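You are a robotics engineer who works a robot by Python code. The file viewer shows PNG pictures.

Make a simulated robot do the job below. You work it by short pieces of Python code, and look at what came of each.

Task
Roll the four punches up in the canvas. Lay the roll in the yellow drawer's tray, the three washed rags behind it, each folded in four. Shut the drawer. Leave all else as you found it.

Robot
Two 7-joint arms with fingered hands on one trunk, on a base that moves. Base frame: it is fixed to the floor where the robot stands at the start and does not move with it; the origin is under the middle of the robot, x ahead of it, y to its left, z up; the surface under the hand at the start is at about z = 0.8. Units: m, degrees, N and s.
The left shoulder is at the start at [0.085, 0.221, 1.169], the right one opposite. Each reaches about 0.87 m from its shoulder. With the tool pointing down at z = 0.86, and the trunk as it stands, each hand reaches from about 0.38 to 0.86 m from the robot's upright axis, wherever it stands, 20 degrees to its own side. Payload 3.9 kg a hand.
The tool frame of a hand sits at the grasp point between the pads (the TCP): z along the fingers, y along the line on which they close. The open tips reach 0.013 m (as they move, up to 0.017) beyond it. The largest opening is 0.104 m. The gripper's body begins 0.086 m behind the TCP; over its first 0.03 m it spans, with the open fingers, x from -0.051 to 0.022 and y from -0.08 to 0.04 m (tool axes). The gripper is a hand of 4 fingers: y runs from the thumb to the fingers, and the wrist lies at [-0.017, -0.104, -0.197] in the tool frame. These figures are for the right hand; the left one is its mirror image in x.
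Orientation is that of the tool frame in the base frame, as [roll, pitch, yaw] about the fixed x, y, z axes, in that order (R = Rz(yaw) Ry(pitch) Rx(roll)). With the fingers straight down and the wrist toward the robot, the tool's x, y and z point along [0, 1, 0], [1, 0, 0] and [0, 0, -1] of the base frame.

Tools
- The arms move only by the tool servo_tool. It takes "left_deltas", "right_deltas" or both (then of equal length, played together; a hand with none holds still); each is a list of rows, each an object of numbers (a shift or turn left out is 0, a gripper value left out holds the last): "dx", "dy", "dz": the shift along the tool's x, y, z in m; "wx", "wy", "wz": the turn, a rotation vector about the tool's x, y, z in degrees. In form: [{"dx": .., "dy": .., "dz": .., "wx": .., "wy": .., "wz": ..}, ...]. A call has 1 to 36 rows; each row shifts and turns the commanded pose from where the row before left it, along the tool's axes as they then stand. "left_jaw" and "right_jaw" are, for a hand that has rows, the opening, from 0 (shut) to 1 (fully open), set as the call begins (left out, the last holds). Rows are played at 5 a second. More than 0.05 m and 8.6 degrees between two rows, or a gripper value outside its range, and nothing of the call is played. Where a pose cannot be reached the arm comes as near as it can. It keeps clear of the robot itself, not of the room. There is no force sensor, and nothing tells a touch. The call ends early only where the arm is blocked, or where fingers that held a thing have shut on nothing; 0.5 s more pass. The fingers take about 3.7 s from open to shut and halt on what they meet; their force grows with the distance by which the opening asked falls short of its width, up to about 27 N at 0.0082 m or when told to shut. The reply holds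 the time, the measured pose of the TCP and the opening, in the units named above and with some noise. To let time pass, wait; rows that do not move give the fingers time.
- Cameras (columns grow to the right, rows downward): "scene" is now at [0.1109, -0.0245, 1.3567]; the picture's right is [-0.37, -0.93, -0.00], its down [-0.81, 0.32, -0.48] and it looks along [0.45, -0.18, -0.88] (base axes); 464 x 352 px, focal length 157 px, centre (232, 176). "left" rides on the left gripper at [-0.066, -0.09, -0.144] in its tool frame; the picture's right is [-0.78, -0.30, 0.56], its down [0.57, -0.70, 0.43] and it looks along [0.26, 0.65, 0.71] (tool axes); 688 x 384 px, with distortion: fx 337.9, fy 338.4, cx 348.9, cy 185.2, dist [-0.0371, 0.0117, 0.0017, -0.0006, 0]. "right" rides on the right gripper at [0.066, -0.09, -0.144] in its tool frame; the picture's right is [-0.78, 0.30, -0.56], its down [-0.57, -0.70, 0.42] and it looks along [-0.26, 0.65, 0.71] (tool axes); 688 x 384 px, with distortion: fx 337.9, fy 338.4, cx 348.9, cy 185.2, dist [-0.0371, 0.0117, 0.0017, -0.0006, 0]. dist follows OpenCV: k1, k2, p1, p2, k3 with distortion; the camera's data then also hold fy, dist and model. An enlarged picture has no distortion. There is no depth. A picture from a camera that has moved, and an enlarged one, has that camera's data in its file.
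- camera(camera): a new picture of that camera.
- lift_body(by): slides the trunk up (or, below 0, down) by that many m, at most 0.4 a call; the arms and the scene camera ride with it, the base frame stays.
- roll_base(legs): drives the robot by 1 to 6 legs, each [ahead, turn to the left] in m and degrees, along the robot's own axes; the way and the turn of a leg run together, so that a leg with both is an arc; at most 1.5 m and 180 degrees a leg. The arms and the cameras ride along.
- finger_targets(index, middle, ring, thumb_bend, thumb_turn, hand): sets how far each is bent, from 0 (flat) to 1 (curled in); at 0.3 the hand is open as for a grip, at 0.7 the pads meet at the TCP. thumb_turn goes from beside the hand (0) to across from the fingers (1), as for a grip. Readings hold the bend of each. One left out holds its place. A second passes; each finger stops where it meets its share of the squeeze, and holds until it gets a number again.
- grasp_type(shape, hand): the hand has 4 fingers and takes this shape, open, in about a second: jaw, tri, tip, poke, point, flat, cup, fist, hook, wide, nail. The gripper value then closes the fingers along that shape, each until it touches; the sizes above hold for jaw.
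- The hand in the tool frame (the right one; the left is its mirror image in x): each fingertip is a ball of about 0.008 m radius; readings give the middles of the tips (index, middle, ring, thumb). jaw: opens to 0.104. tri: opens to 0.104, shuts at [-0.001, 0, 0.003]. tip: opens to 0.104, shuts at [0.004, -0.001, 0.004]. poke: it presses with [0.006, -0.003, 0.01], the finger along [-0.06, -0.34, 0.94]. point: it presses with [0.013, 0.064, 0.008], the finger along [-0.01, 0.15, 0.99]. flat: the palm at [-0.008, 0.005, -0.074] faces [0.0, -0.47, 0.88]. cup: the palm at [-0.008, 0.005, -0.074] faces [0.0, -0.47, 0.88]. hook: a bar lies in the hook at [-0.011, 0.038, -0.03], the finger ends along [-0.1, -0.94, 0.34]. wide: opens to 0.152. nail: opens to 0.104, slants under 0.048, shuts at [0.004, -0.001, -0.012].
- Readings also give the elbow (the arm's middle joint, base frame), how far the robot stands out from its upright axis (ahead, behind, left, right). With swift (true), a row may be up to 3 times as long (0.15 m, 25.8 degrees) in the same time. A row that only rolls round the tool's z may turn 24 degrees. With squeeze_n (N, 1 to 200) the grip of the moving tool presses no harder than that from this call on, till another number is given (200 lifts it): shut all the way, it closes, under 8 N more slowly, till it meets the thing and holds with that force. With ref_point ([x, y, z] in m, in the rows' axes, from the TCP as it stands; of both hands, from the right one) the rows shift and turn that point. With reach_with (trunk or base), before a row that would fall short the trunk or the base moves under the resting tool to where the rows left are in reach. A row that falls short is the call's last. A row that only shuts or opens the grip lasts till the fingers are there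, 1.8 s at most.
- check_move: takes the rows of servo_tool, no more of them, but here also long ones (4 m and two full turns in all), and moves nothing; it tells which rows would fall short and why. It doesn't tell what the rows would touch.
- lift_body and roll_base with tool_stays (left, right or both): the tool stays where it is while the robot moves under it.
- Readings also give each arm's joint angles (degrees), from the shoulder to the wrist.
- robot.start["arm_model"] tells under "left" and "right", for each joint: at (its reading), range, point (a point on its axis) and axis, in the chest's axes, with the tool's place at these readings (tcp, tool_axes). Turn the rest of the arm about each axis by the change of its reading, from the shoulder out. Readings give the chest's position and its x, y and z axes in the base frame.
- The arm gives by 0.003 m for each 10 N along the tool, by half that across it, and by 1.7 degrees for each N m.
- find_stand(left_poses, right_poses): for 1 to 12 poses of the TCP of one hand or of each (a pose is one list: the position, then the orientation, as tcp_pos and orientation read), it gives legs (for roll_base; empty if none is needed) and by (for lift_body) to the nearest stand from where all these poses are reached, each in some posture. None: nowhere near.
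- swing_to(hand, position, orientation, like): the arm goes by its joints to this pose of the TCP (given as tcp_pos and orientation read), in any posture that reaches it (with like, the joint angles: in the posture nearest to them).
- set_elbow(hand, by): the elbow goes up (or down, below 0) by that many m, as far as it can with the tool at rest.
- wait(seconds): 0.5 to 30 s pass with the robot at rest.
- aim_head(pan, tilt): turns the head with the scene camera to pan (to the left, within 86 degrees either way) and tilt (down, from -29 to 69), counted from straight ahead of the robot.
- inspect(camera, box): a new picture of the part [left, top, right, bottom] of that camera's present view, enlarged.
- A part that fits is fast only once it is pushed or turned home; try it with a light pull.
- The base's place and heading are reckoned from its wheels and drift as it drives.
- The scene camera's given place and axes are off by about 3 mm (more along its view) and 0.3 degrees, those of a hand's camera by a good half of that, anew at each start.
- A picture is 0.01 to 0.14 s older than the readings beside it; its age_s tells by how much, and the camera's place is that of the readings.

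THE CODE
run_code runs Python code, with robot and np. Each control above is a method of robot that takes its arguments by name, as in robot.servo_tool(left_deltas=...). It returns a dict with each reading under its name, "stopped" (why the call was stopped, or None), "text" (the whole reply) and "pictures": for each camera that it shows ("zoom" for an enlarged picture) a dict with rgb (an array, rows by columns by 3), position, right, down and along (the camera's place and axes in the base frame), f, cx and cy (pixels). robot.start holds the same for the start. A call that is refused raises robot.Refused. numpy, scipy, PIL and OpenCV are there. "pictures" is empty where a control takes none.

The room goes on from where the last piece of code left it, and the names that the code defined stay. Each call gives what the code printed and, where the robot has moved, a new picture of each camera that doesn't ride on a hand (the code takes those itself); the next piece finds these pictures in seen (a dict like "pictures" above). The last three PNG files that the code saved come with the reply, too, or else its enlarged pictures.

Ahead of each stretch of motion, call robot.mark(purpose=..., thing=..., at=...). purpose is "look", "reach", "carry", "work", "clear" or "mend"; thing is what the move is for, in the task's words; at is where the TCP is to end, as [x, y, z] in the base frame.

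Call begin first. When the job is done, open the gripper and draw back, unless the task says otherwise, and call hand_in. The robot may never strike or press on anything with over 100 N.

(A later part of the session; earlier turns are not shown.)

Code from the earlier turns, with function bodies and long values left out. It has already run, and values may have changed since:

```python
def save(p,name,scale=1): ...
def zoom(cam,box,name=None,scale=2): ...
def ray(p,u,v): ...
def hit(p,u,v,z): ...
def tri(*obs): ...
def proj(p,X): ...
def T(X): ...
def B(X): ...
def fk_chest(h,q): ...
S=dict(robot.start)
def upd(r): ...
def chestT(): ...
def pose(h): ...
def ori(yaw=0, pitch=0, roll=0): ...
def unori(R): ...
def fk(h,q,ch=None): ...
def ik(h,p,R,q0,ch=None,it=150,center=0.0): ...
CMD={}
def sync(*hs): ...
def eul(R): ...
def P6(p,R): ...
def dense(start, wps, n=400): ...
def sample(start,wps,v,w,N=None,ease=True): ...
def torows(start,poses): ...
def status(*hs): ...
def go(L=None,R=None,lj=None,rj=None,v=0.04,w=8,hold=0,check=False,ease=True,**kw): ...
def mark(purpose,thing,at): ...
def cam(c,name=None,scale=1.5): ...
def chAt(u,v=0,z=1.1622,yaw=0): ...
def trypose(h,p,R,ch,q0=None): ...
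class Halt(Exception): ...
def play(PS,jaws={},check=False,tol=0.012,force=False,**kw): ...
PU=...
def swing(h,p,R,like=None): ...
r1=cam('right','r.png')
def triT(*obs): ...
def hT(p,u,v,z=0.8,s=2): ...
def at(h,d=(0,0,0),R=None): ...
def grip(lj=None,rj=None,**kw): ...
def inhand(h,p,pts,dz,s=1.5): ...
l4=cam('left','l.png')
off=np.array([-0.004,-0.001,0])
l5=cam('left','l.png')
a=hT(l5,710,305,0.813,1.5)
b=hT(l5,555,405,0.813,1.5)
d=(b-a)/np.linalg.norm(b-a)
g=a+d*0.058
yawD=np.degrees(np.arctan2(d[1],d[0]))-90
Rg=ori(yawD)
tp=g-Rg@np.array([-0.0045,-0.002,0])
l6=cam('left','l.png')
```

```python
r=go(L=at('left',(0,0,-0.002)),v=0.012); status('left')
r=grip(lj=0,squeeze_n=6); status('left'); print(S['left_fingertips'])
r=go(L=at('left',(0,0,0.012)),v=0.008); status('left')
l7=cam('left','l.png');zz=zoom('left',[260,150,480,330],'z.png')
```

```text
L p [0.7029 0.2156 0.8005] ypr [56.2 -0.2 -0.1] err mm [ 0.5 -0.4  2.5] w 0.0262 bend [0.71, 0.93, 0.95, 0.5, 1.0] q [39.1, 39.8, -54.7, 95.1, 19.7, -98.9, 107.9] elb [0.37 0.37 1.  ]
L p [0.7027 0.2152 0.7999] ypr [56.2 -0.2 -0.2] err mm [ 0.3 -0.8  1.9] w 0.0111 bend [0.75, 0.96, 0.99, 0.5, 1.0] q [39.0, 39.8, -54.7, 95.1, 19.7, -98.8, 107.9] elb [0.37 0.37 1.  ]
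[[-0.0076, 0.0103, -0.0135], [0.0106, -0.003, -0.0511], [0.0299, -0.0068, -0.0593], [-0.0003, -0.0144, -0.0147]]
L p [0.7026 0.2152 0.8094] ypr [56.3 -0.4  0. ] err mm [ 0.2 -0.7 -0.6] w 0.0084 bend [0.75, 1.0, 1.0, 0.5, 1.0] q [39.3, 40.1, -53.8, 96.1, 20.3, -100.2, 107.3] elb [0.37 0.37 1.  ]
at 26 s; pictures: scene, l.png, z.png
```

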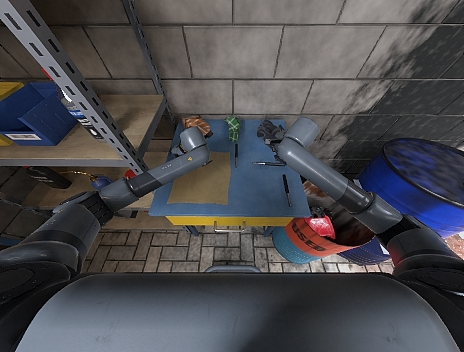

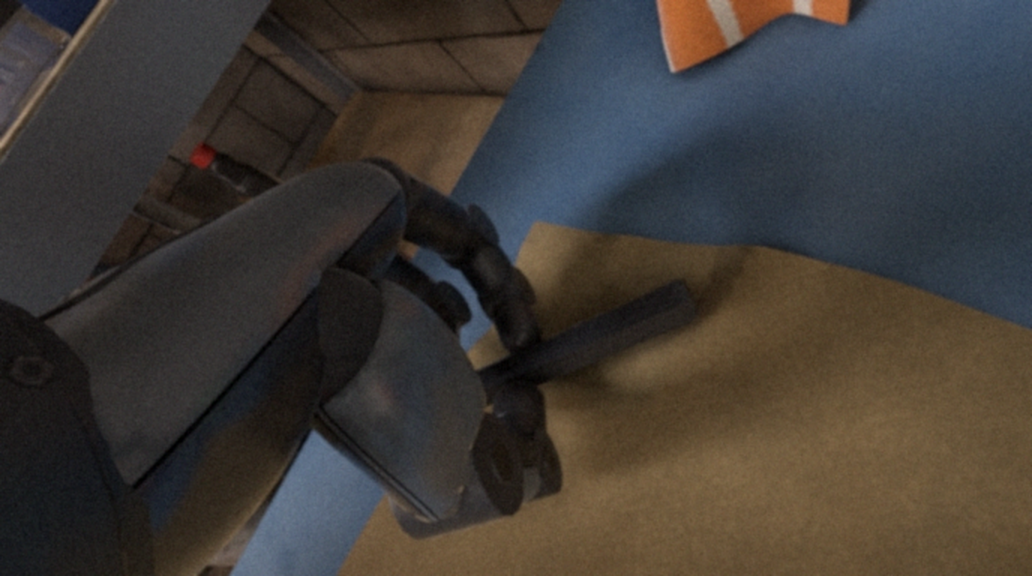

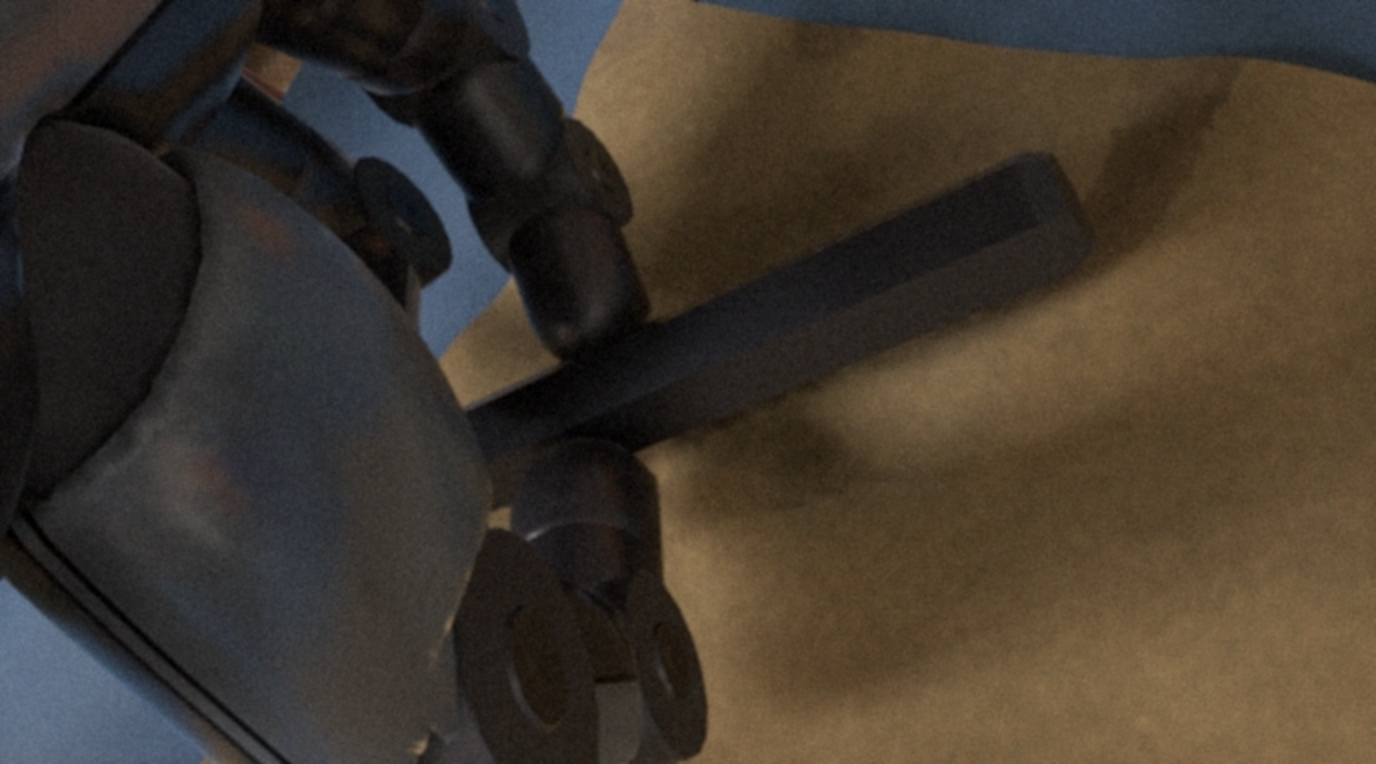

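```python
mark('carry','punch',[0.604,0.123,0.803])
r=go(L=([0.69,0.203,0.818],ori(50)),v=0.015,w=5); status('left')
l8=cam('left','l.png');zz=zoom('left',[260,150,480,330],'z.png')
```

```text
L p [0.6896 0.2022 0.8181] ypr [50.  -0.2  0.1] err mm [-0.4 -0.8  0.1] w 0.0081 bend [0.75, 1.0, 1.0, 0.5, 1.0] q [38.1, 42.1, -54.3, 101.8, 19.6, -99.5, 104.1] elb [0.36 0.38 1.  ]
at 26 s; pictures: scene, l.png, z.png
```

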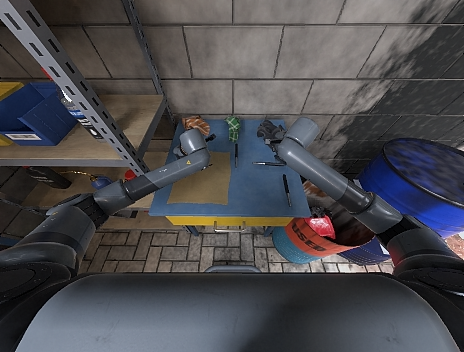

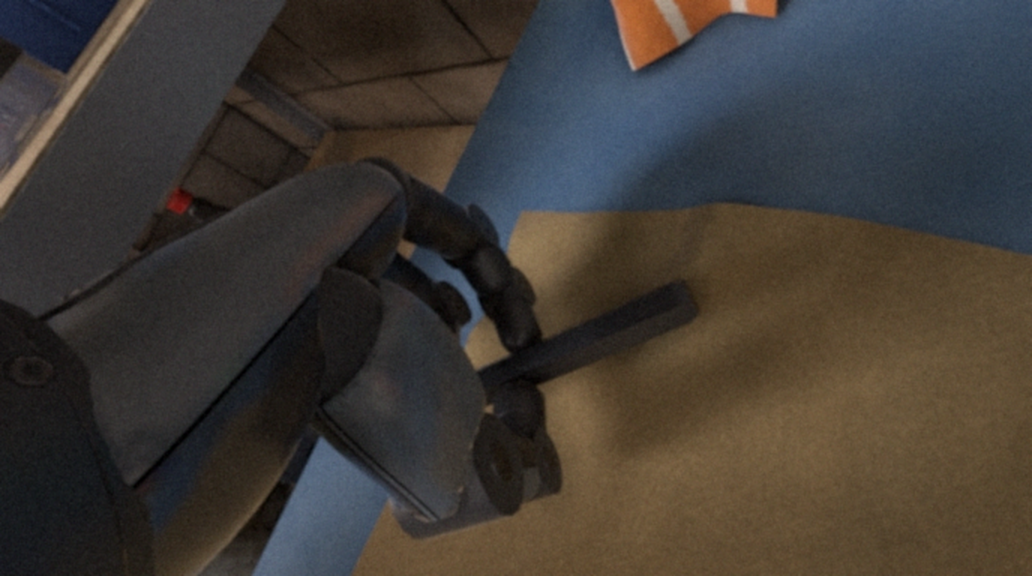

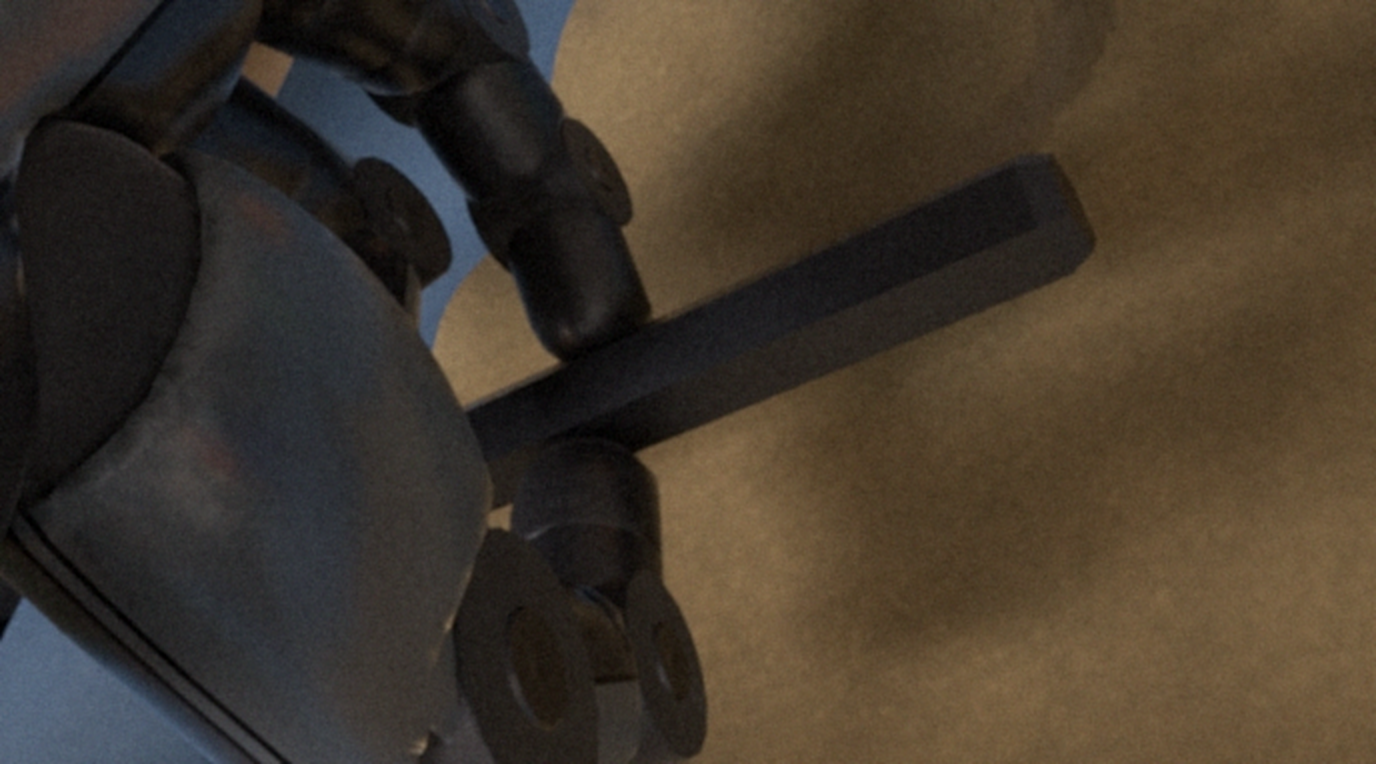

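```python
print(hT(l6,538,210,0.806,1.5),hT(l7,535,222,0.806,1.5),hT(l8,520,211,0.806,1.5))
a,b=inhand('left',l8,[(688,300),(490,388)],-0.011); print(a,b,np.linalg.norm(a-b))
ang=np.degrees(np.arctan2(b[1]-a[1],b[0]-a[0])); print(ang)
z3=zoom('scene',[142,110,262,230],'z.png')
for nm,(u,v) in dict(cNL=(261,553),cNR=(618,561),cFR=(636,253)).items(): print(nm,hT(z3,u,v))
```

```text
[0.7631 0.2518 0.806 ] [0.7596 0.255  0.806 ] [0.7594 0.2557 0.806 ]
[-0.06   -0.0147 -0.0111] [ 0.0105 -0.0015 -0.011 ] 0.07175177441067057
10.672031018836382
cNL [0.4806 0.2539 0.8   ]
cNR [0.4761 0.0167 0.8   ]
cFR [0.7528 0.007  0.8   ]
at 26 s; pictures: z.png
```

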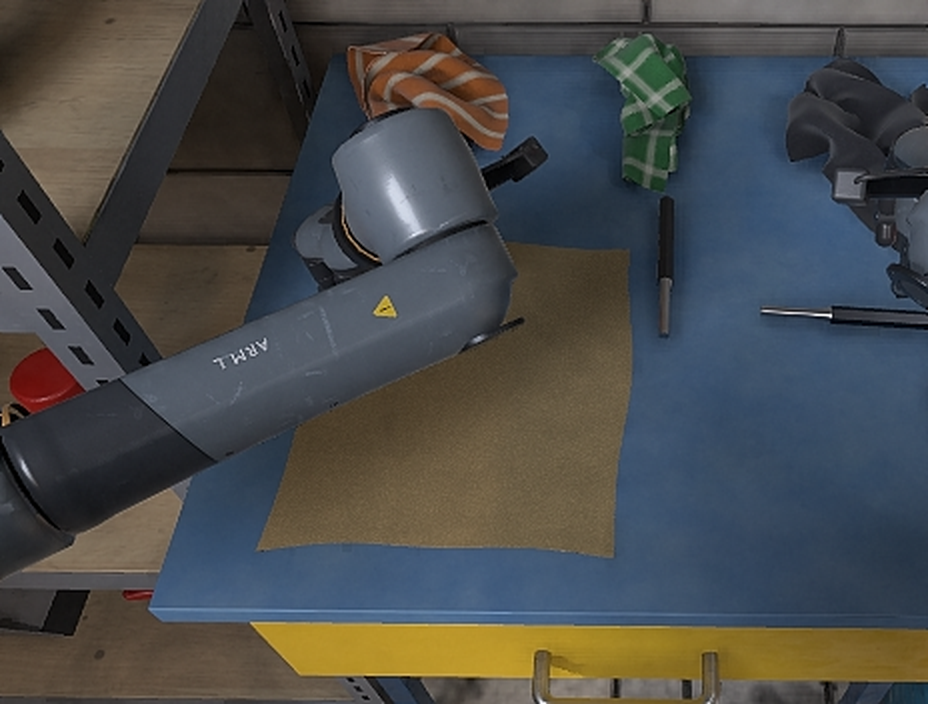

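```python
d=(b-a)/np.linalg.norm(b-a); c=a+d*0.075
Rp=ori(ang); tgt=np.array([0.610,0.137,0])-Rp@c; tgt[2]=0.8025; print(tgt)
r=go(L=[(tgt+[0.01,0.01,0.014],ori(ang+4)),(tgt,Rp)],v=0.025,w=6); status('left')
mark('clear','punch',tgt+[0,0,0.04])
r=grip(lj=0.22); status('left')
r=go(L=at('left',(0,0,0.04)),v=0.02)
l9=cam('left','l.png'); z3=zoom('scene',[142,110,262,230],'z.png')
```

```text
[0.6134 0.1237 0.8025]
L p [0.6132 0.1238 0.8026] ypr [10.6 -0.3  0.1] err mm [-0.2  0.1  0.1] w 0.0081 bend [0.75, 1.0, 1.0, 0.5, 1.0] q [32.8, 51.5, -63.4, 120.9, 14.2, -81.2, 85.6] elb [0.33 0.42 1.01]
L p [0.6134 0.1238 0.8024] ypr [10.7 -0.3  0.1] err mm [ 0.1  0.1 -0.1] w 0.0224 bend [0.72, 0.93, 0.95, 0.5, 1.0] q [32.8, 51.4, -63.4, 120.8, 14.2, -81.1, 85.6] elb [0.33 0.42 1.01]
at 31 s; pictures: scene, l.png, z.png
```

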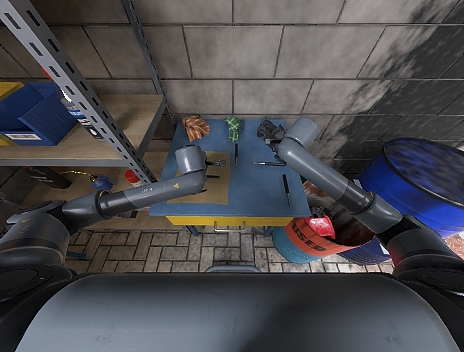

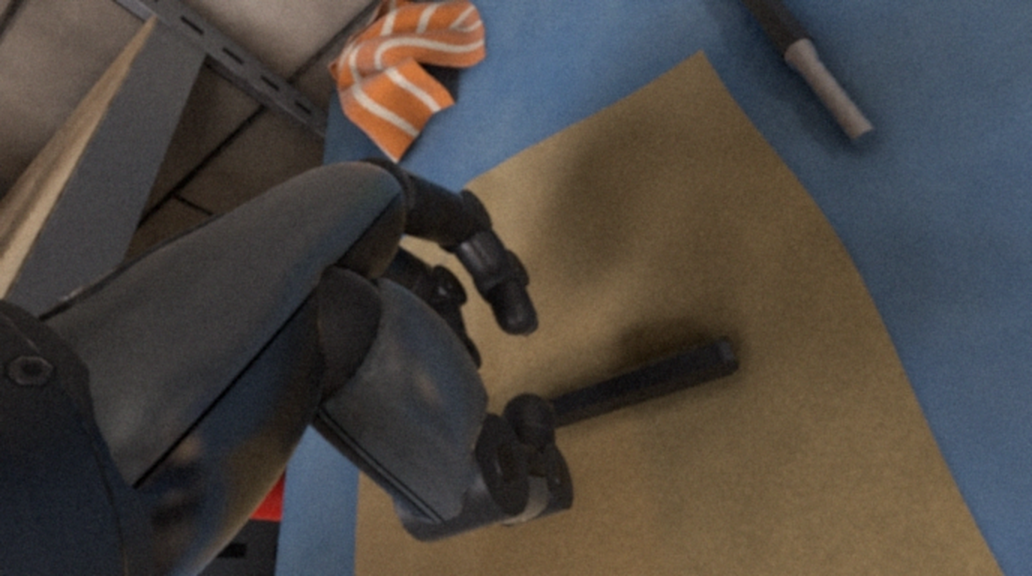

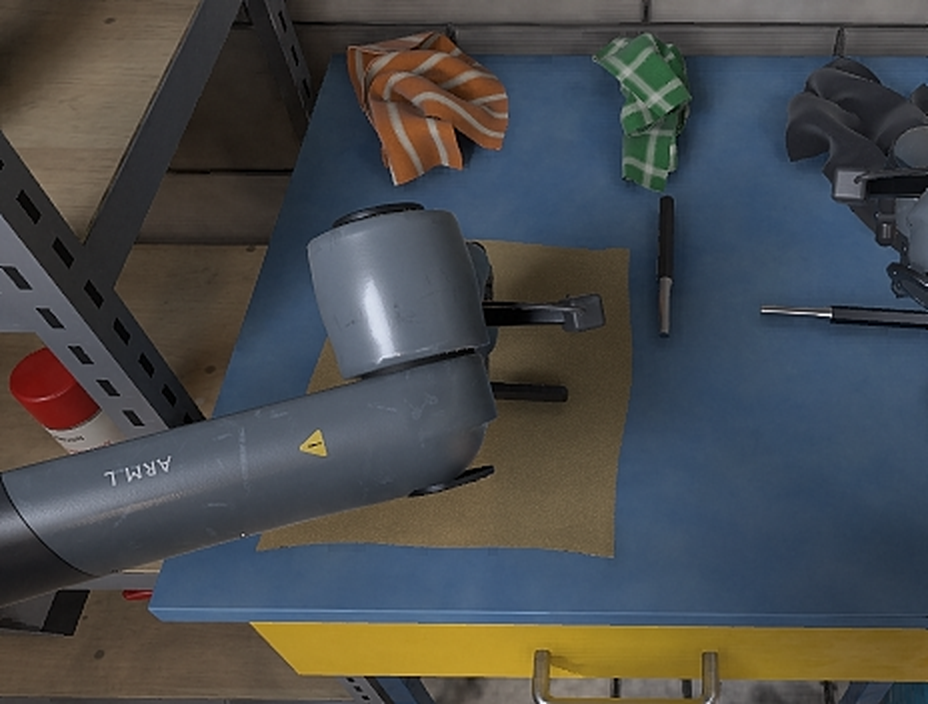

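```python
print('D now',hT(l9,731,355,0.811,1.5),hT(l9,560,410,0.811,1.5))
print('A',hT(l9,800,55,0.811,1.5),hT(l9,862,133,0.811,1.5))
OFF={'left':np.array([-0.004,-0.003,0]),'right':np.array([0.004,-0.003,0])}
g=np.array([0.755,-0.014,0.835]); Rg=ori(-90-2+10); tp=g-Rg@OFF['left']
mark('reach','punch',[tp[0],tp[1],0.80])
r=go(L=[([0.69,0.055,0.855],ori(-40)),(tp,Rg)],lj=0.26,v=0.045); status('left')
l10=cam('left','l.png'); z3=zoom('scene',[172,110,292,230],'z.png')
```

```text
D now [0.6072 0.0618 0.811 ] [0.6116 0.1306 0.811 ]
A [ 0.7168 -0.0131  0.811 ] [ 0.6662 -0.0115  0.811 ]
L p [ 0.7597 -0.0168  0.8346] ypr [-82.2  -0.    0. ] err mm [ 0.3 -0.4 -0.4] w 0.0259 bend [0.71, 0.93, 0.95, 0.5, 1.0] q [67.1, 24.9, -60.3, 59.8, 95.0, -59.5, -46.0] elb [0.46 0.26 1.08]
at 34 s; pictures: scene, l.png, z.png
```

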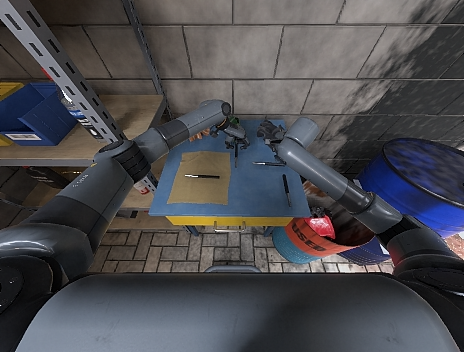

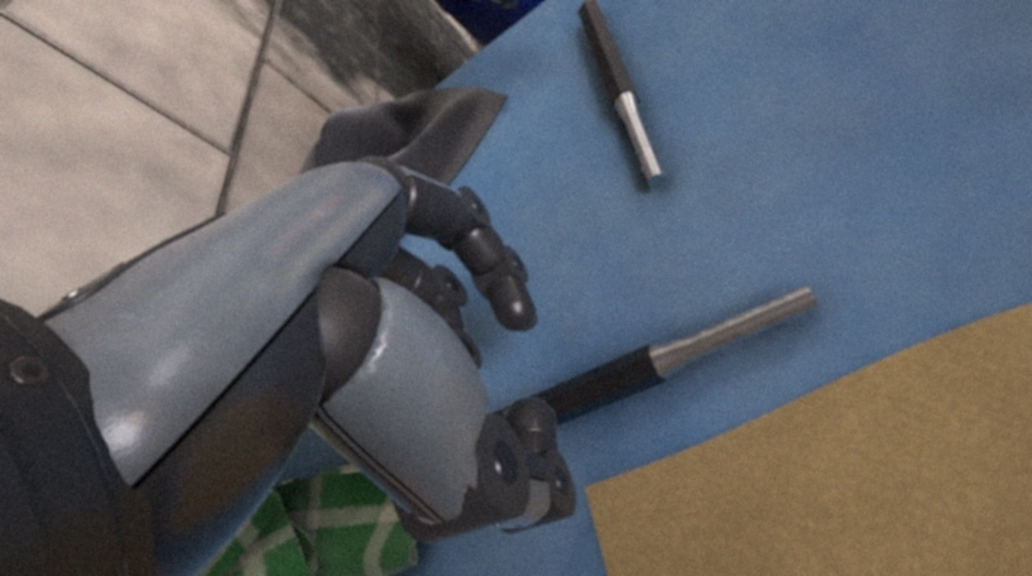

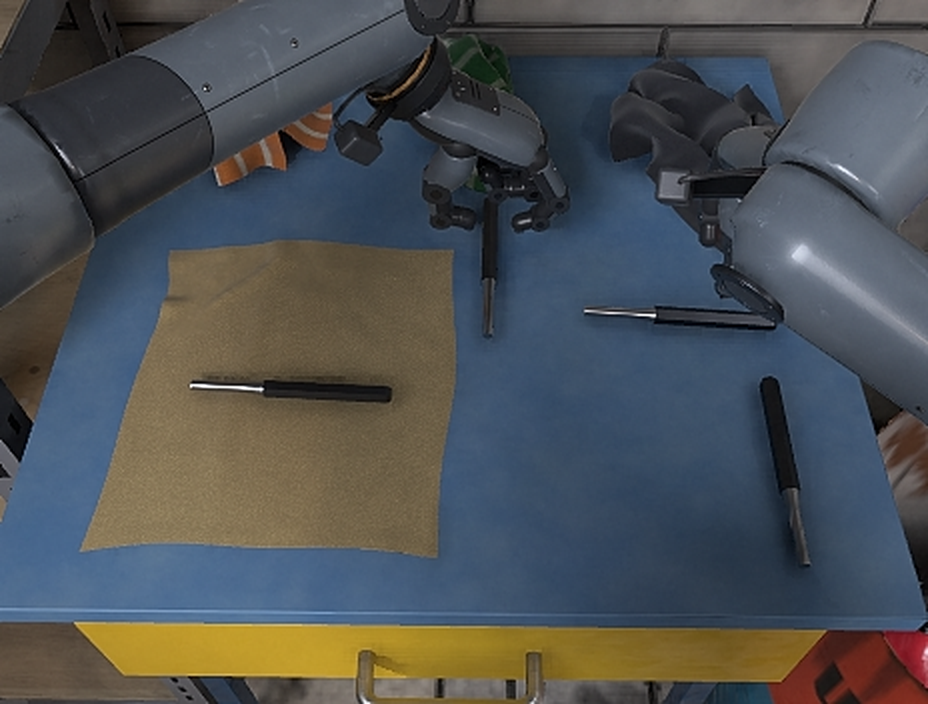

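```python
print(triT((l9,862/1.5,133/1.5),(l10,809/1.5,296/1.5)))
j=hT(l10,657,364,0.808,1.5); t=hT(l10,809,296,0.808,1.5); k=hT(l10,550,405,0.808,1.5); print(j,t,k)
d=(k-t)/np.linalg.norm(k-t); g=j+d*0.031; ya=np.degrees(np.arctan2(d[1],d[0])); print(g,ya)
Rg=ori(-90+ya+10); tp=g-Rg@OFF['left']
r=go(L=[([tp[0],tp[1],0.815],Rg),([tp[0],tp[1],0.7985],Rg)],v=0.012); status('left')
zz=zoom('left',[260,150,480,330],'z.png')
```

```text
(array([ 0.6659, -0.0115,  0.8115]), array([0.1, 0.1]))
[ 0.7204 -0.0139  0.808 ] [ 0.6656 -0.0132  0.808 ] [ 0.7662 -0.0169  0.808 ]
[ 0.7514 -0.015   0.808 ] -2.1134972061222155
L p [ 0.7562 -0.0176  0.8   ] ypr [-82.1  -0.    0.1] err mm [ 0.4 -0.2  1.5] w 0.0262 bend [0.71, 0.93, 0.95, 0.5, 1.0] q [64.8, 22.3, -60.6, 56.4, 93.9, -57.4, -48.8] elb [0.45 0.25 1.07]
at 36 s; pictures: scene, z.png
```

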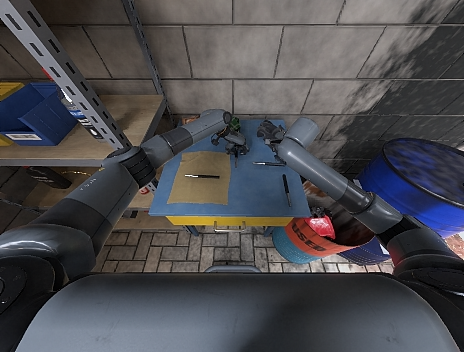

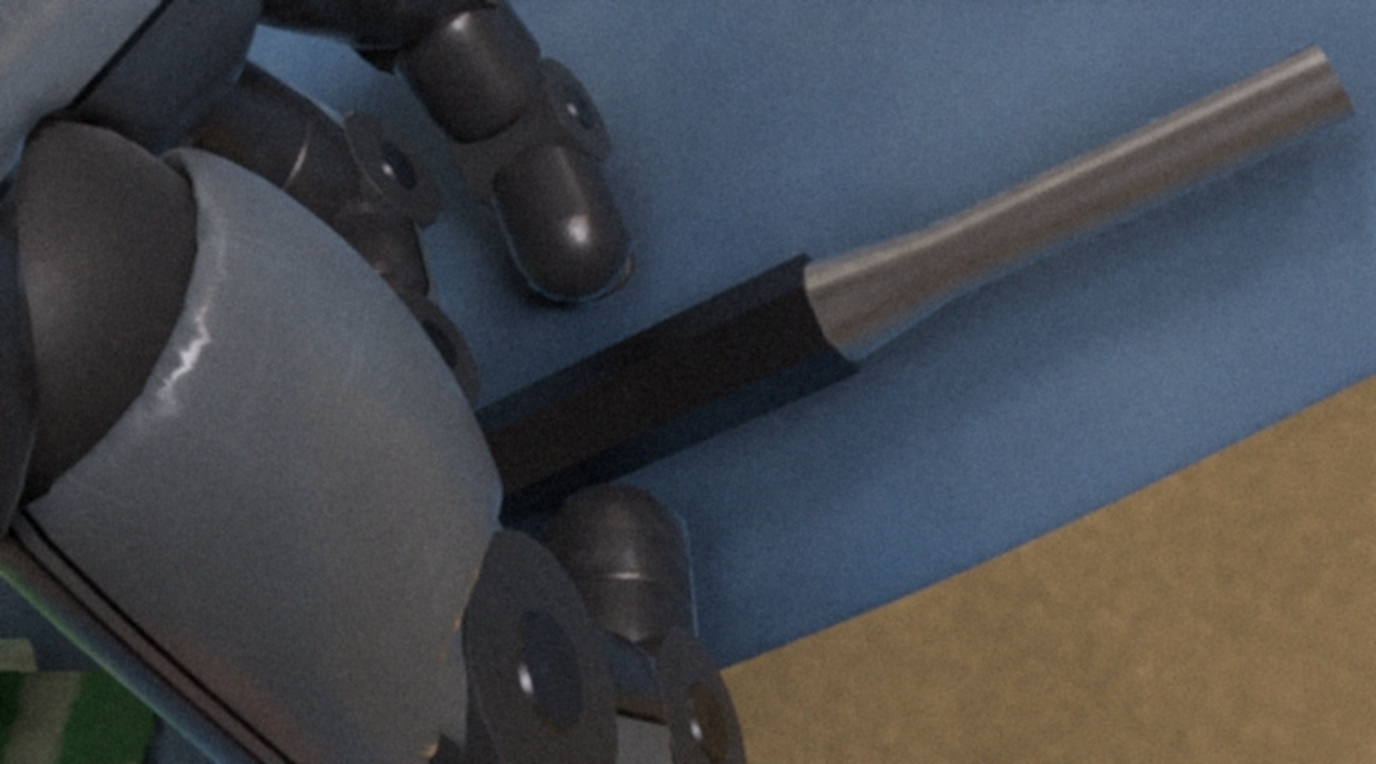

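```python
r=grip(lj=0,squeeze_n=6); status('left'); print(S['left_fingertips'])
mark('carry','punch',[0.577,0.15,0.803])
r=go(L=at('left',(0,0,0.018)),v=0.008); status('left')
l11=cam('left','l.png')
```

```text
L p [ 0.7561 -0.0175  0.7991] ypr [-82.   -0.    0.1] err mm [ 0.3 -0.1  0.6] w 0.0103 bend [0.75, 0.96, 0.98, 0.5, 1.0] q [64.8, 22.3, -60.6, 56.4, 93.9, -57.3, -48.8] elb [0.45 0.25 1.07]
[[-0.0093, 0.0099, -0.0123], [0.0106, -0.003, -0.0516], [0.0297, -0.0068, -0.0588], [-0.0016, -0.0168, -0.0141]]
L p [ 0.7563 -0.0181  0.8162] ypr [-82.1  -0.    0.1] err mm [ 0.5 -0.7 -0.3] w 0.0095 bend [0.75, 1.0, 1.0, 0.5, 1.0] q [66.4, 24.4, -62.0, 59.3, 95.4, -57.5, -46.7] elb [0.46 0.26 1.08]
at 39 s; pictures: scene, l.png
```

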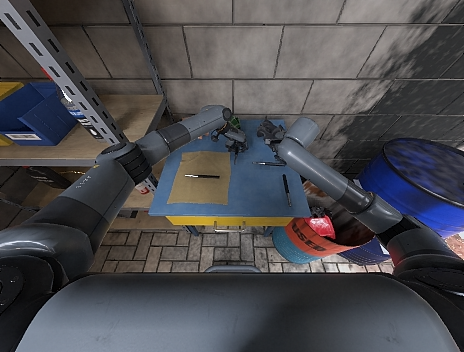

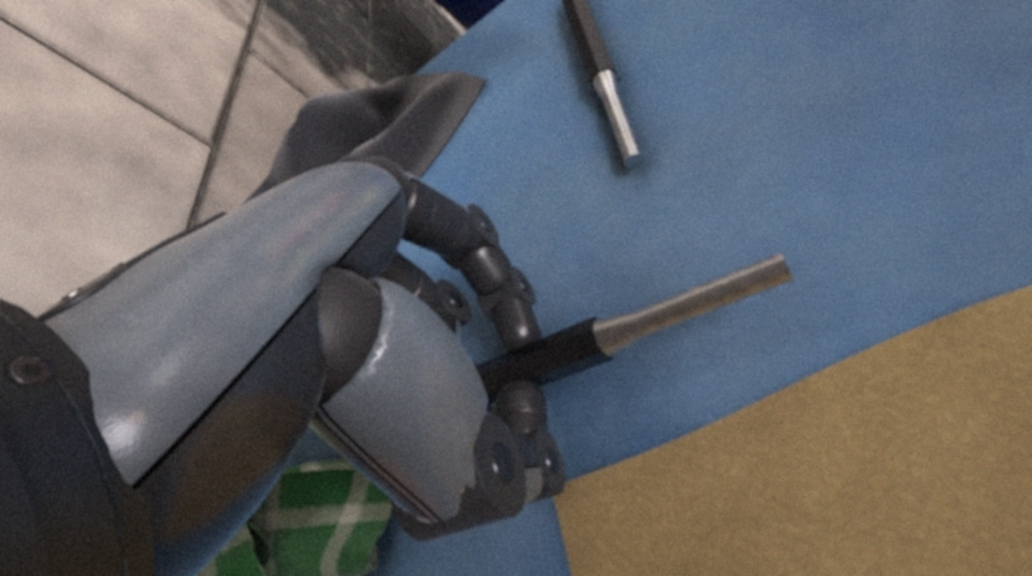

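```python
a,b=inhand('left',l11,[(786,267),(601,337)],-0.011); print(a,b,np.linalg.norm(a-b))
ang=np.degrees(np.arctan2(b[1]-a[1],b[0]-a[0])); d=(b-a)/np.linalg.norm(b-a); c=a+d*0.075; print(ang,c)
Rp=ori(ang-1.5); tgt=np.array([0.579,0.137,0])-Rp@c; tgt[2]=0.8025; print(tgt)
r=go(L=[([0.70,0.03,0.833],ori(-55)),(tgt+[0.004,-0.01,0.028],ori(ang-4)),(tgt+[0,0,0.012],Rp)],v=0.035,w=7)
r=go(L=(tgt,Rp),v=0.01); status('left')
r=grip(lj=0.2); status('left')
mark('clear','punch',[0.52,0.29,0.90])
r=go(L=[at('left',(0,0,0.035)),([0.53,0.30,0.90],ori(0))],v=0.04)
z3=zoom('scene',[172,110,292,230],'z.png'); status()
```

```text
[-0.0875 -0.0224 -0.0112] [-0.0338 -0.0088 -0.0111] 0.055432010730880665
14.222052895336194 [-0.0148 -0.004  -0.011 ]
[0.5796 0.1523 0.8025]
L p [0.5801 0.1523 0.8017] ypr [12.5 -0.   0.1] err mm [ 0.5 -0.  -0.8] w 0.0081 bend [0.74, 1.0, 1.0, 0.5, 1.0] q [27.8, 58.3, -63.4, 127.9, 11.5, -81.0, 89.2] elb [0.3  0.45 1.02]
L p [0.5799 0.1524 0.8025] ypr [12.5 -0.   0.1] err mm [0.3 0.1 0. ] w 0.0219 bend [0.72, 0.93, 0.96, 0.5, 1.0] q [27.8, 58.3, -63.3, 128.0, 11.6, -81.0, 89.2] elb [0.3  0.45 1.02]
L p [0.5303 0.3008 0.8997] ypr [0.2 0.1 0. ] err mm [ 0.3  0.8 -0.3] w 0.0219 bend [0.72, 0.93, 0.95, 0.5, 1.0] q [-14.7, 41.6, -0.2, 143.8, 27.2, -83.7, 29.2] elb [0.12 0.41 0.95]
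R p [ 0.6802 -0.183   0.8799] ypr [-4.1  0.   0.1] err mm [ 0.2  0.  -0.1] w 0.0319 bend [0.58, 0.58, 0.58, 0.58, 1.0] q [25.3, 45.7, -35.0, 116.7, 23.4, -82.1, 55.0] elb [ 0.31 -0.41  0.98]
at 47 s; pictures: scene, z.png
```

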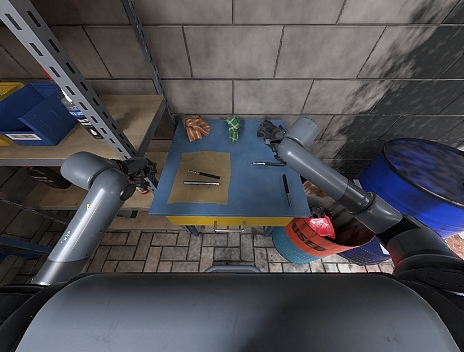

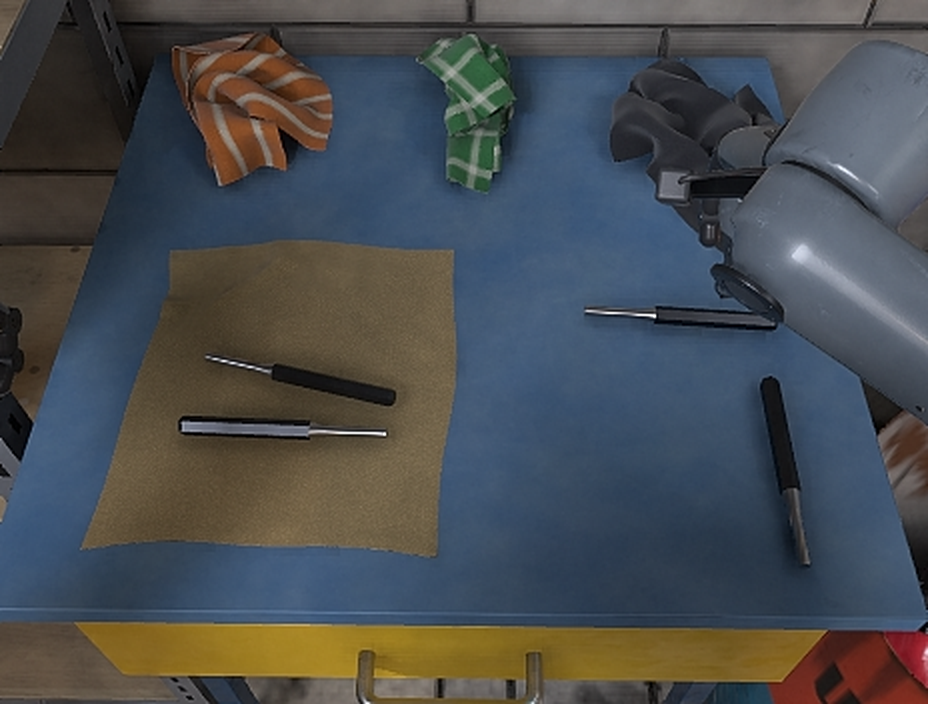

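```python
trypose('right',[0.56,-0.223,0.80],ori(-102),None,[40,20,-20,80,-30,-90,120])
trypose('right',[0.56,-0.223,0.80],ori(-90),None,[40,20,-20,80,-30,-90,120])
trypose('left',[0.56,-0.223,0.80],ori(-79),None,[60,20,-60,80,90,-60,-40])
j=hT(r1,364,378,0.808,1.5); t=hT(r1,248,303,0.808,1.5); k=hT(r1,465,441,0.808,1.5)
d=(k-t)/np.linalg.norm(k-t); g=j+d*0.034; ya=np.degrees(np.arctan2(d[1],d[0]))+90; print(g,ya)
Rg=ori(ya-11); tp=g-Rg@OFF['right']
mark('reach','punch',[tp[0],tp[1],0.80])
r=upd(robot.grasp_type(shape='nail',hand='right'))
r=go(R=([tp[0],tp[1],0.83],Rg),rj=0.26,v=0.01,w=3,hold=4); status('right'); print(S['right_fingertips'])
r2=cam('right','r.png')
```

```text
r [ 0.56  -0.223  0.8  ] [-102.   -0.    0.] err [0.002 0.488] q [   9.  -20.   -6.   95.  -57. -113.   96.] elb [ 0.24 -0.12  0.9 ] wr [ 0.57 -0.12  1.  ]
r [ 0.56  -0.223  0.8  ] [-90.  -0.   0.] err [0. 0.] q [   5.  -13.  -14.  100.  -51. -111.   89.] elb [ 0.22 -0.15  0.89] wr [ 0.54 -0.12  1.  ]
l [ 0.56  -0.223  0.8  ] [-79.  -0.   0.] err [0. 0.] q [ 59.  12. -75.  88.  55. -51.   7.] elb [0.44 0.21 1.02] wr [ 0.56 -0.12  1.  ]
[ 0.6823 -0.1798  0.808 ] -5.109624080520476
R p [ 0.684  -0.184   0.8295] ypr [-16.   -0.4   0.2] err mm [-0.1  0.5 -0.5] w 0.0275 bend [0.71, 0.93, 0.95, 0.5, 1.0] q [23.8, 40.2, -39.2, 109.9, 13.3, -83.3, 65.9] elb [ 0.31 -0.38  0.96]
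[[0.0089, 0.02, -0.0124], [-0.0118, -0.0027, -0.0459], [-0.0294, -0.0067, -0.0541], [0.0015, -0.022, -0.0129]]
at 50 s; pictures: scene, r.png
```

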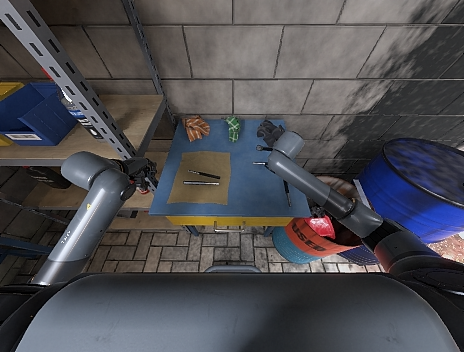

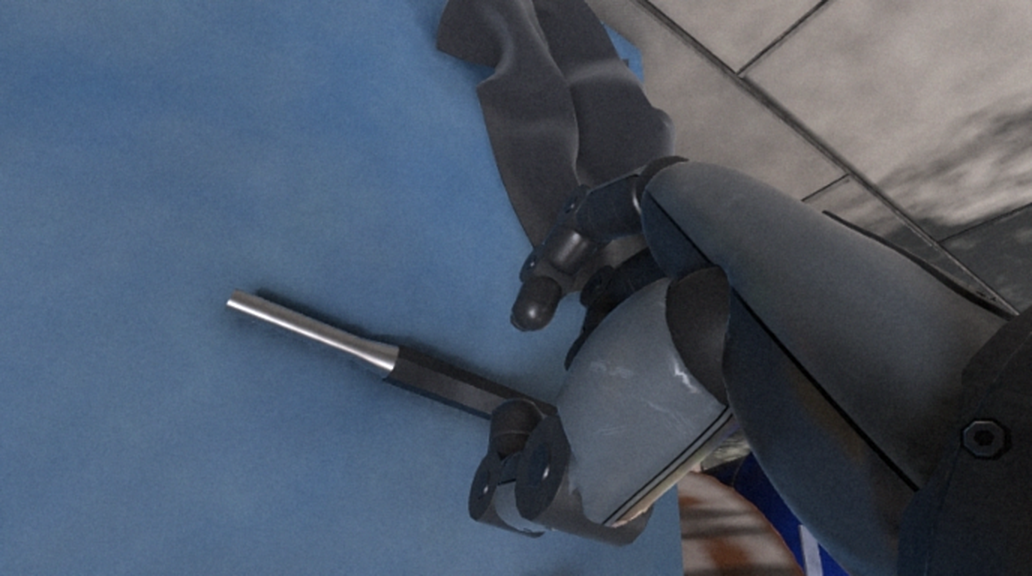

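```python
X,e=triT((r1,248/1.5,303/1.5),(r2,232/1.5,298/1.5)); print(X,e); X2,e=triT((r1,364/1.5,378/1.5),(r2,393/1.5,362/1.5)); print(X2,e)
j=hT(r2,393,362,0.808,1.5); t=hT(r2,232,298,0.808,1.5); k=hT(r2,497,404,0.808,1.5); print(j,t,k)
d=(k-t)/np.linalg.norm(k-t); g=j+d*0.033; ya=np.degrees(np.arctan2(d[1],d[0]))+90; print(g,ya)
Rg=ori(ya-11); tp=g-Rg@np.array([0.005,-0.002,0])
r=go(R=[([tp[0],tp[1],0.815],Rg),([tp[0],tp[1],0.799],Rg)],v=0.012); status('right')
zz=zoom('right',[210,150,430,330],'z.png')
```

```text
[ 0.6851 -0.0904  0.8211] [0.2 0.2]
[ 0.6891 -0.1472  0.8001] [0.5 0.5]
[ 0.6864 -0.145   0.808 ] [ 0.6911 -0.0899  0.808 ] [ 0.6823 -0.1885  0.808 ]
[ 0.6835 -0.1778  0.808 ] -5.0821082067565015
R p [ 0.6838 -0.1829  0.799 ] ypr [-16.   -0.4   0.2] err mm [-0.2  0.3  0. ] w 0.0275 bend [0.71, 0.93, 0.95, 0.5, 1.0] q [22.3, 39.0, -41.1, 106.7, 10.7, -79.4, 66.9] elb [ 0.3  -0.38  0.96]
at 51 s; pictures: scene, z.png
```

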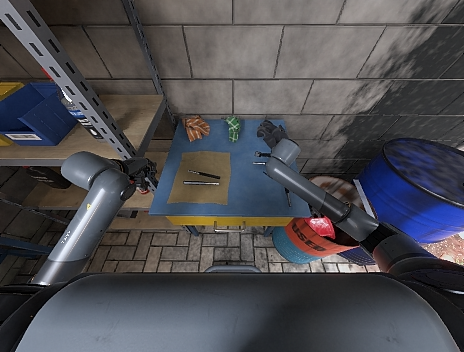

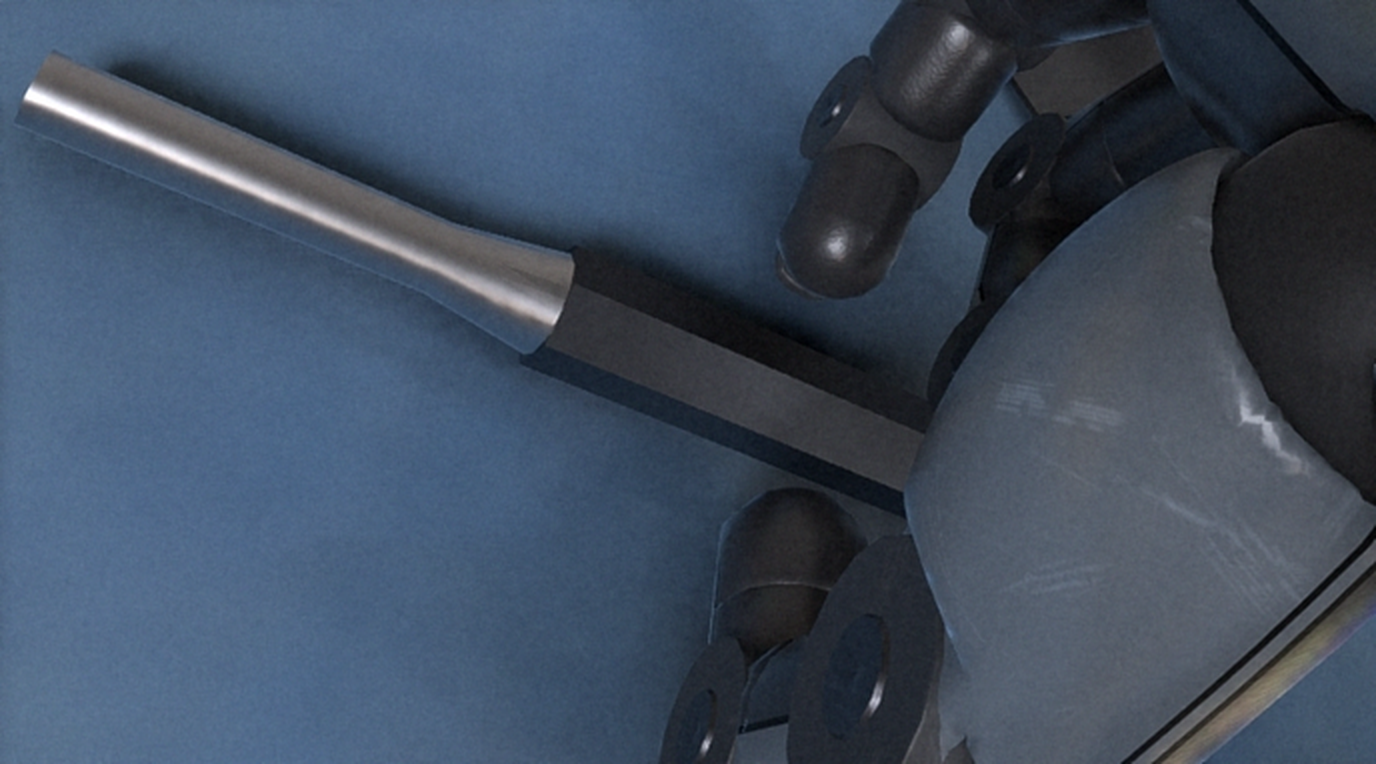

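```python
def touch(h,step=0.002,n=4,th=0.0011):
    for i in range(n):
        e=pose(h)[0][2]-CMD[h][0][2]
        if e>th: break
        play({h:[at(h,(0,0,-step))]})
    print(h,'touch z',pose(h)[0][2],'cmd',CMD[h][0][2]); return pose(h)[0][2]
touch('right')
r=grip(rj=0,squeeze_n=6); status('right'); print(S['right_fingertips'])
mark('carry','punch',[0.542,0.12,0.803])
r=go(R=at('right',(0,0,0.018)),v=0.008); status('right')
r3=cam('right','r.png')
```

```text
right touch z 0.796 cmd 0.793
R p [ 0.6847 -0.182   0.7956] ypr [-16.   -0.2   0.4] err mm [0.6 1.2 2.6] w 0.0105 bend [0.75, 0.96, 0.99, 0.5, 1.0] q [22.1, 38.7, -41.3, 106.1, 10.3, -78.7, 67.1] elb [ 0.3  -0.38  0.95]
[[0.008, 0.0108, -0.0131], [-0.011, -0.0034, -0.0517], [-0.0304, -0.0066, -0.0592], [0.0011, -0.0165, -0.0142]]
R p [ 0.6835 -0.1835  0.8102] ypr [-16.   -0.4   0.2] err mm [-0.5 -0.3 -0.8] w 0.0084 bend [0.75, 1.0, 1.0, 0.5, 1.0] q [22.6, 39.2, -40.2, 108.0, 11.4, -81.0, 66.3] elb [ 0.31 -0.38  0.96]
at 55 s; pictures: scene, r.png
```

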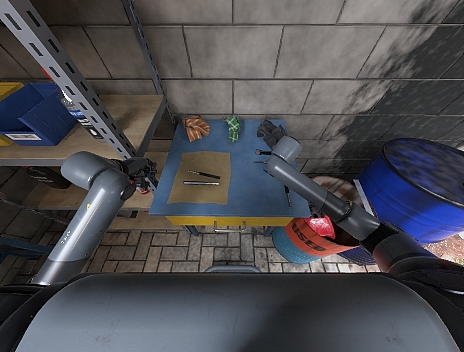

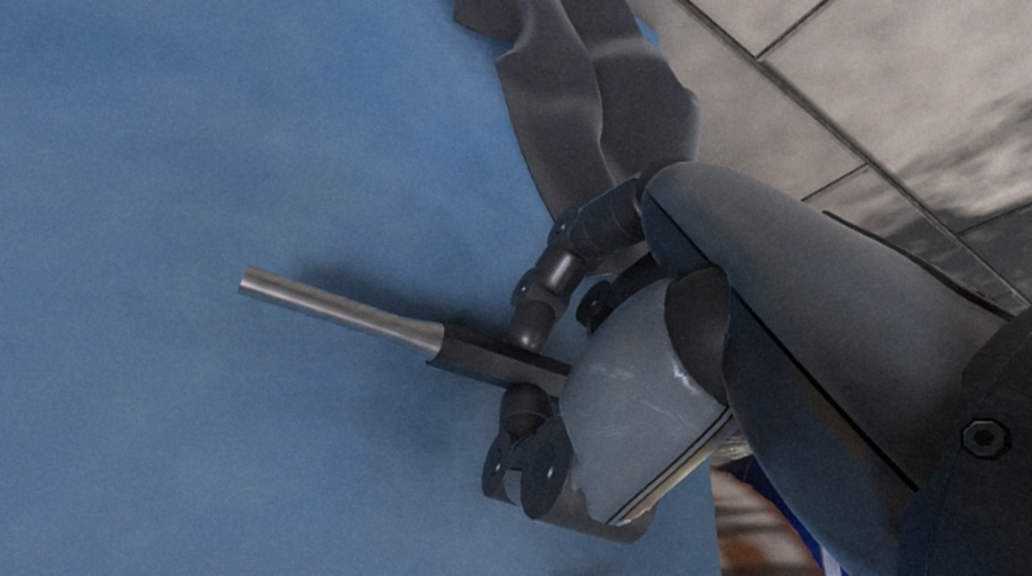

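```python
a,b=inhand('right',r3,[(243,279),(436,342)],-0.011); print(a,b,np.linalg.norm(a-b))
ang=np.degrees(np.arctan2(a[1]-b[1],a[0]-b[0])); d=(b-a)/np.linalg.norm(b-a); c=a+d*0.075; print(ang,c)
Rp=ori(ang-1.5); tgt=np.array([0.542,0.137,0])-Rp@c; tgt[2]=0.7985; print(tgt)
r=go(R=[([0.58,-0.04,0.83],Rp),(tgt+[0.0,-0.015,0.026],Rp),(tgt+[0,0,0.012],Rp)],v=0.035,w=7)
r=go(R=(tgt,Rp),v=0.01); status('right')
r=grip(rj=0.2); status('right')
mark('clear','punch',[0.55,0.1,0.84])
r=go(R=at('right',(0,0,0.035)),v=0.02)
r4=cam('right','r.png')
```

```text
[ 0.0883 -0.0271 -0.0105] [ 0.0352 -0.0113 -0.0108] 0.05534299649716512
-16.497159918979428 [ 0.0164 -0.0058 -0.0109]
[0.5424 0.1197 0.7985]
R p [0.5433 0.1198 0.7992] ypr [-18.1  -0.2  -0.1] err mm [0.9 0.2 0.7] w 0.0081 bend [0.75, 1.0, 1.0, 0.5, 1.0] q [32.5, 1.5, -69.2, 94.4, -6.7, -105.2, 92.3] elb [ 0.34 -0.19  0.92]
R p [0.5433 0.12   0.7993] ypr [-17.9  -0.2   0. ] err mm [0.8 0.3 0.8] w 0.0216 bend [0.72, 0.93, 0.95, 0.5, 1.0] q [32.5, 1.5, -69.2, 94.3, -6.7, -105.1, 92.3] elb [ 0.34 -0.19  0.92]
at 61 s; pictures: scene, r.png
```

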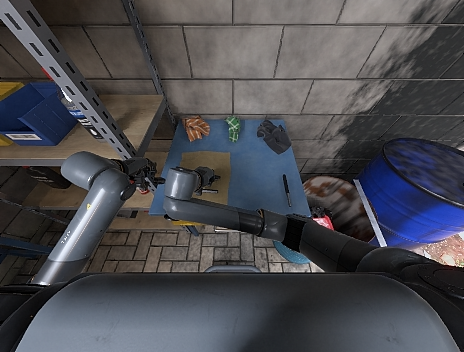

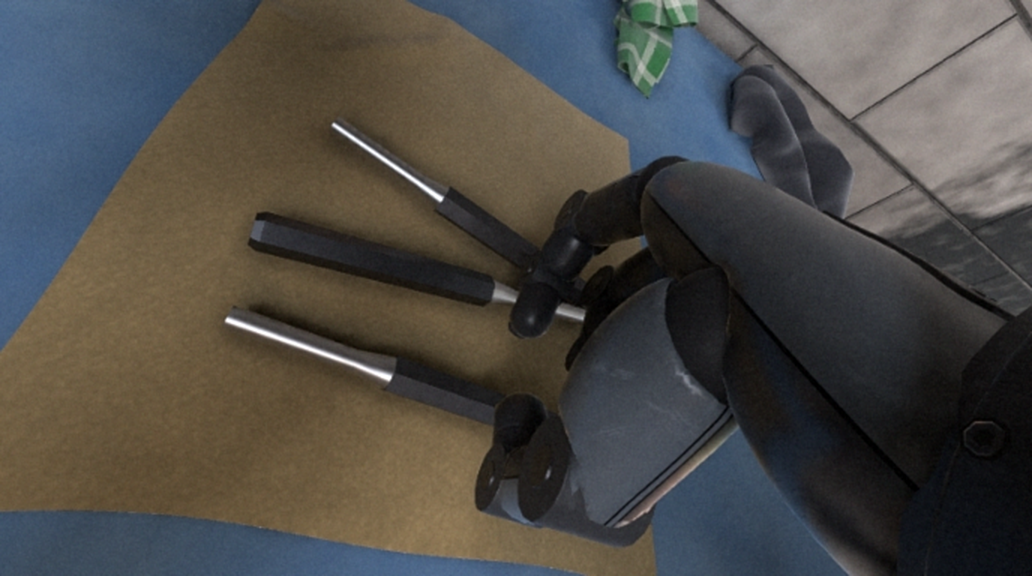

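```python
hC,tC=PU['C']; d=(tC-hC)/np.linalg.norm(tC-hC); g=hC+d*0.062+[0.004,0.002,0]
Rg=ori(90-1.3-15); tp=g-Rg@np.array([0.005,-0.002,0])
mark('reach','punch',[tp[0],tp[1],0.796])
r=go(R=[([0.56,-0.05,0.86],ori(25)),([tp[0],tp[1],0.83],Rg)],rj=0.26,v=0.045); status('right')
r5=cam('right','r.png'); z3=zoom('scene',[172,110,292,230],'z.png')
```

```text
R p [ 0.5691 -0.2194  0.8301] ypr [73.5  0.3  0.2] err mm [0.3 0.6 0.1] w 0.0273 bend [0.71, 0.93, 0.95, 0.5, 1.0] q [16.7, 74.2, -30.3, 120.7, 93.1, -55.0, -38.7] elb [ 0.25 -0.49  1.08]
at 64 s; pictures: scene, r.png, z.png
```

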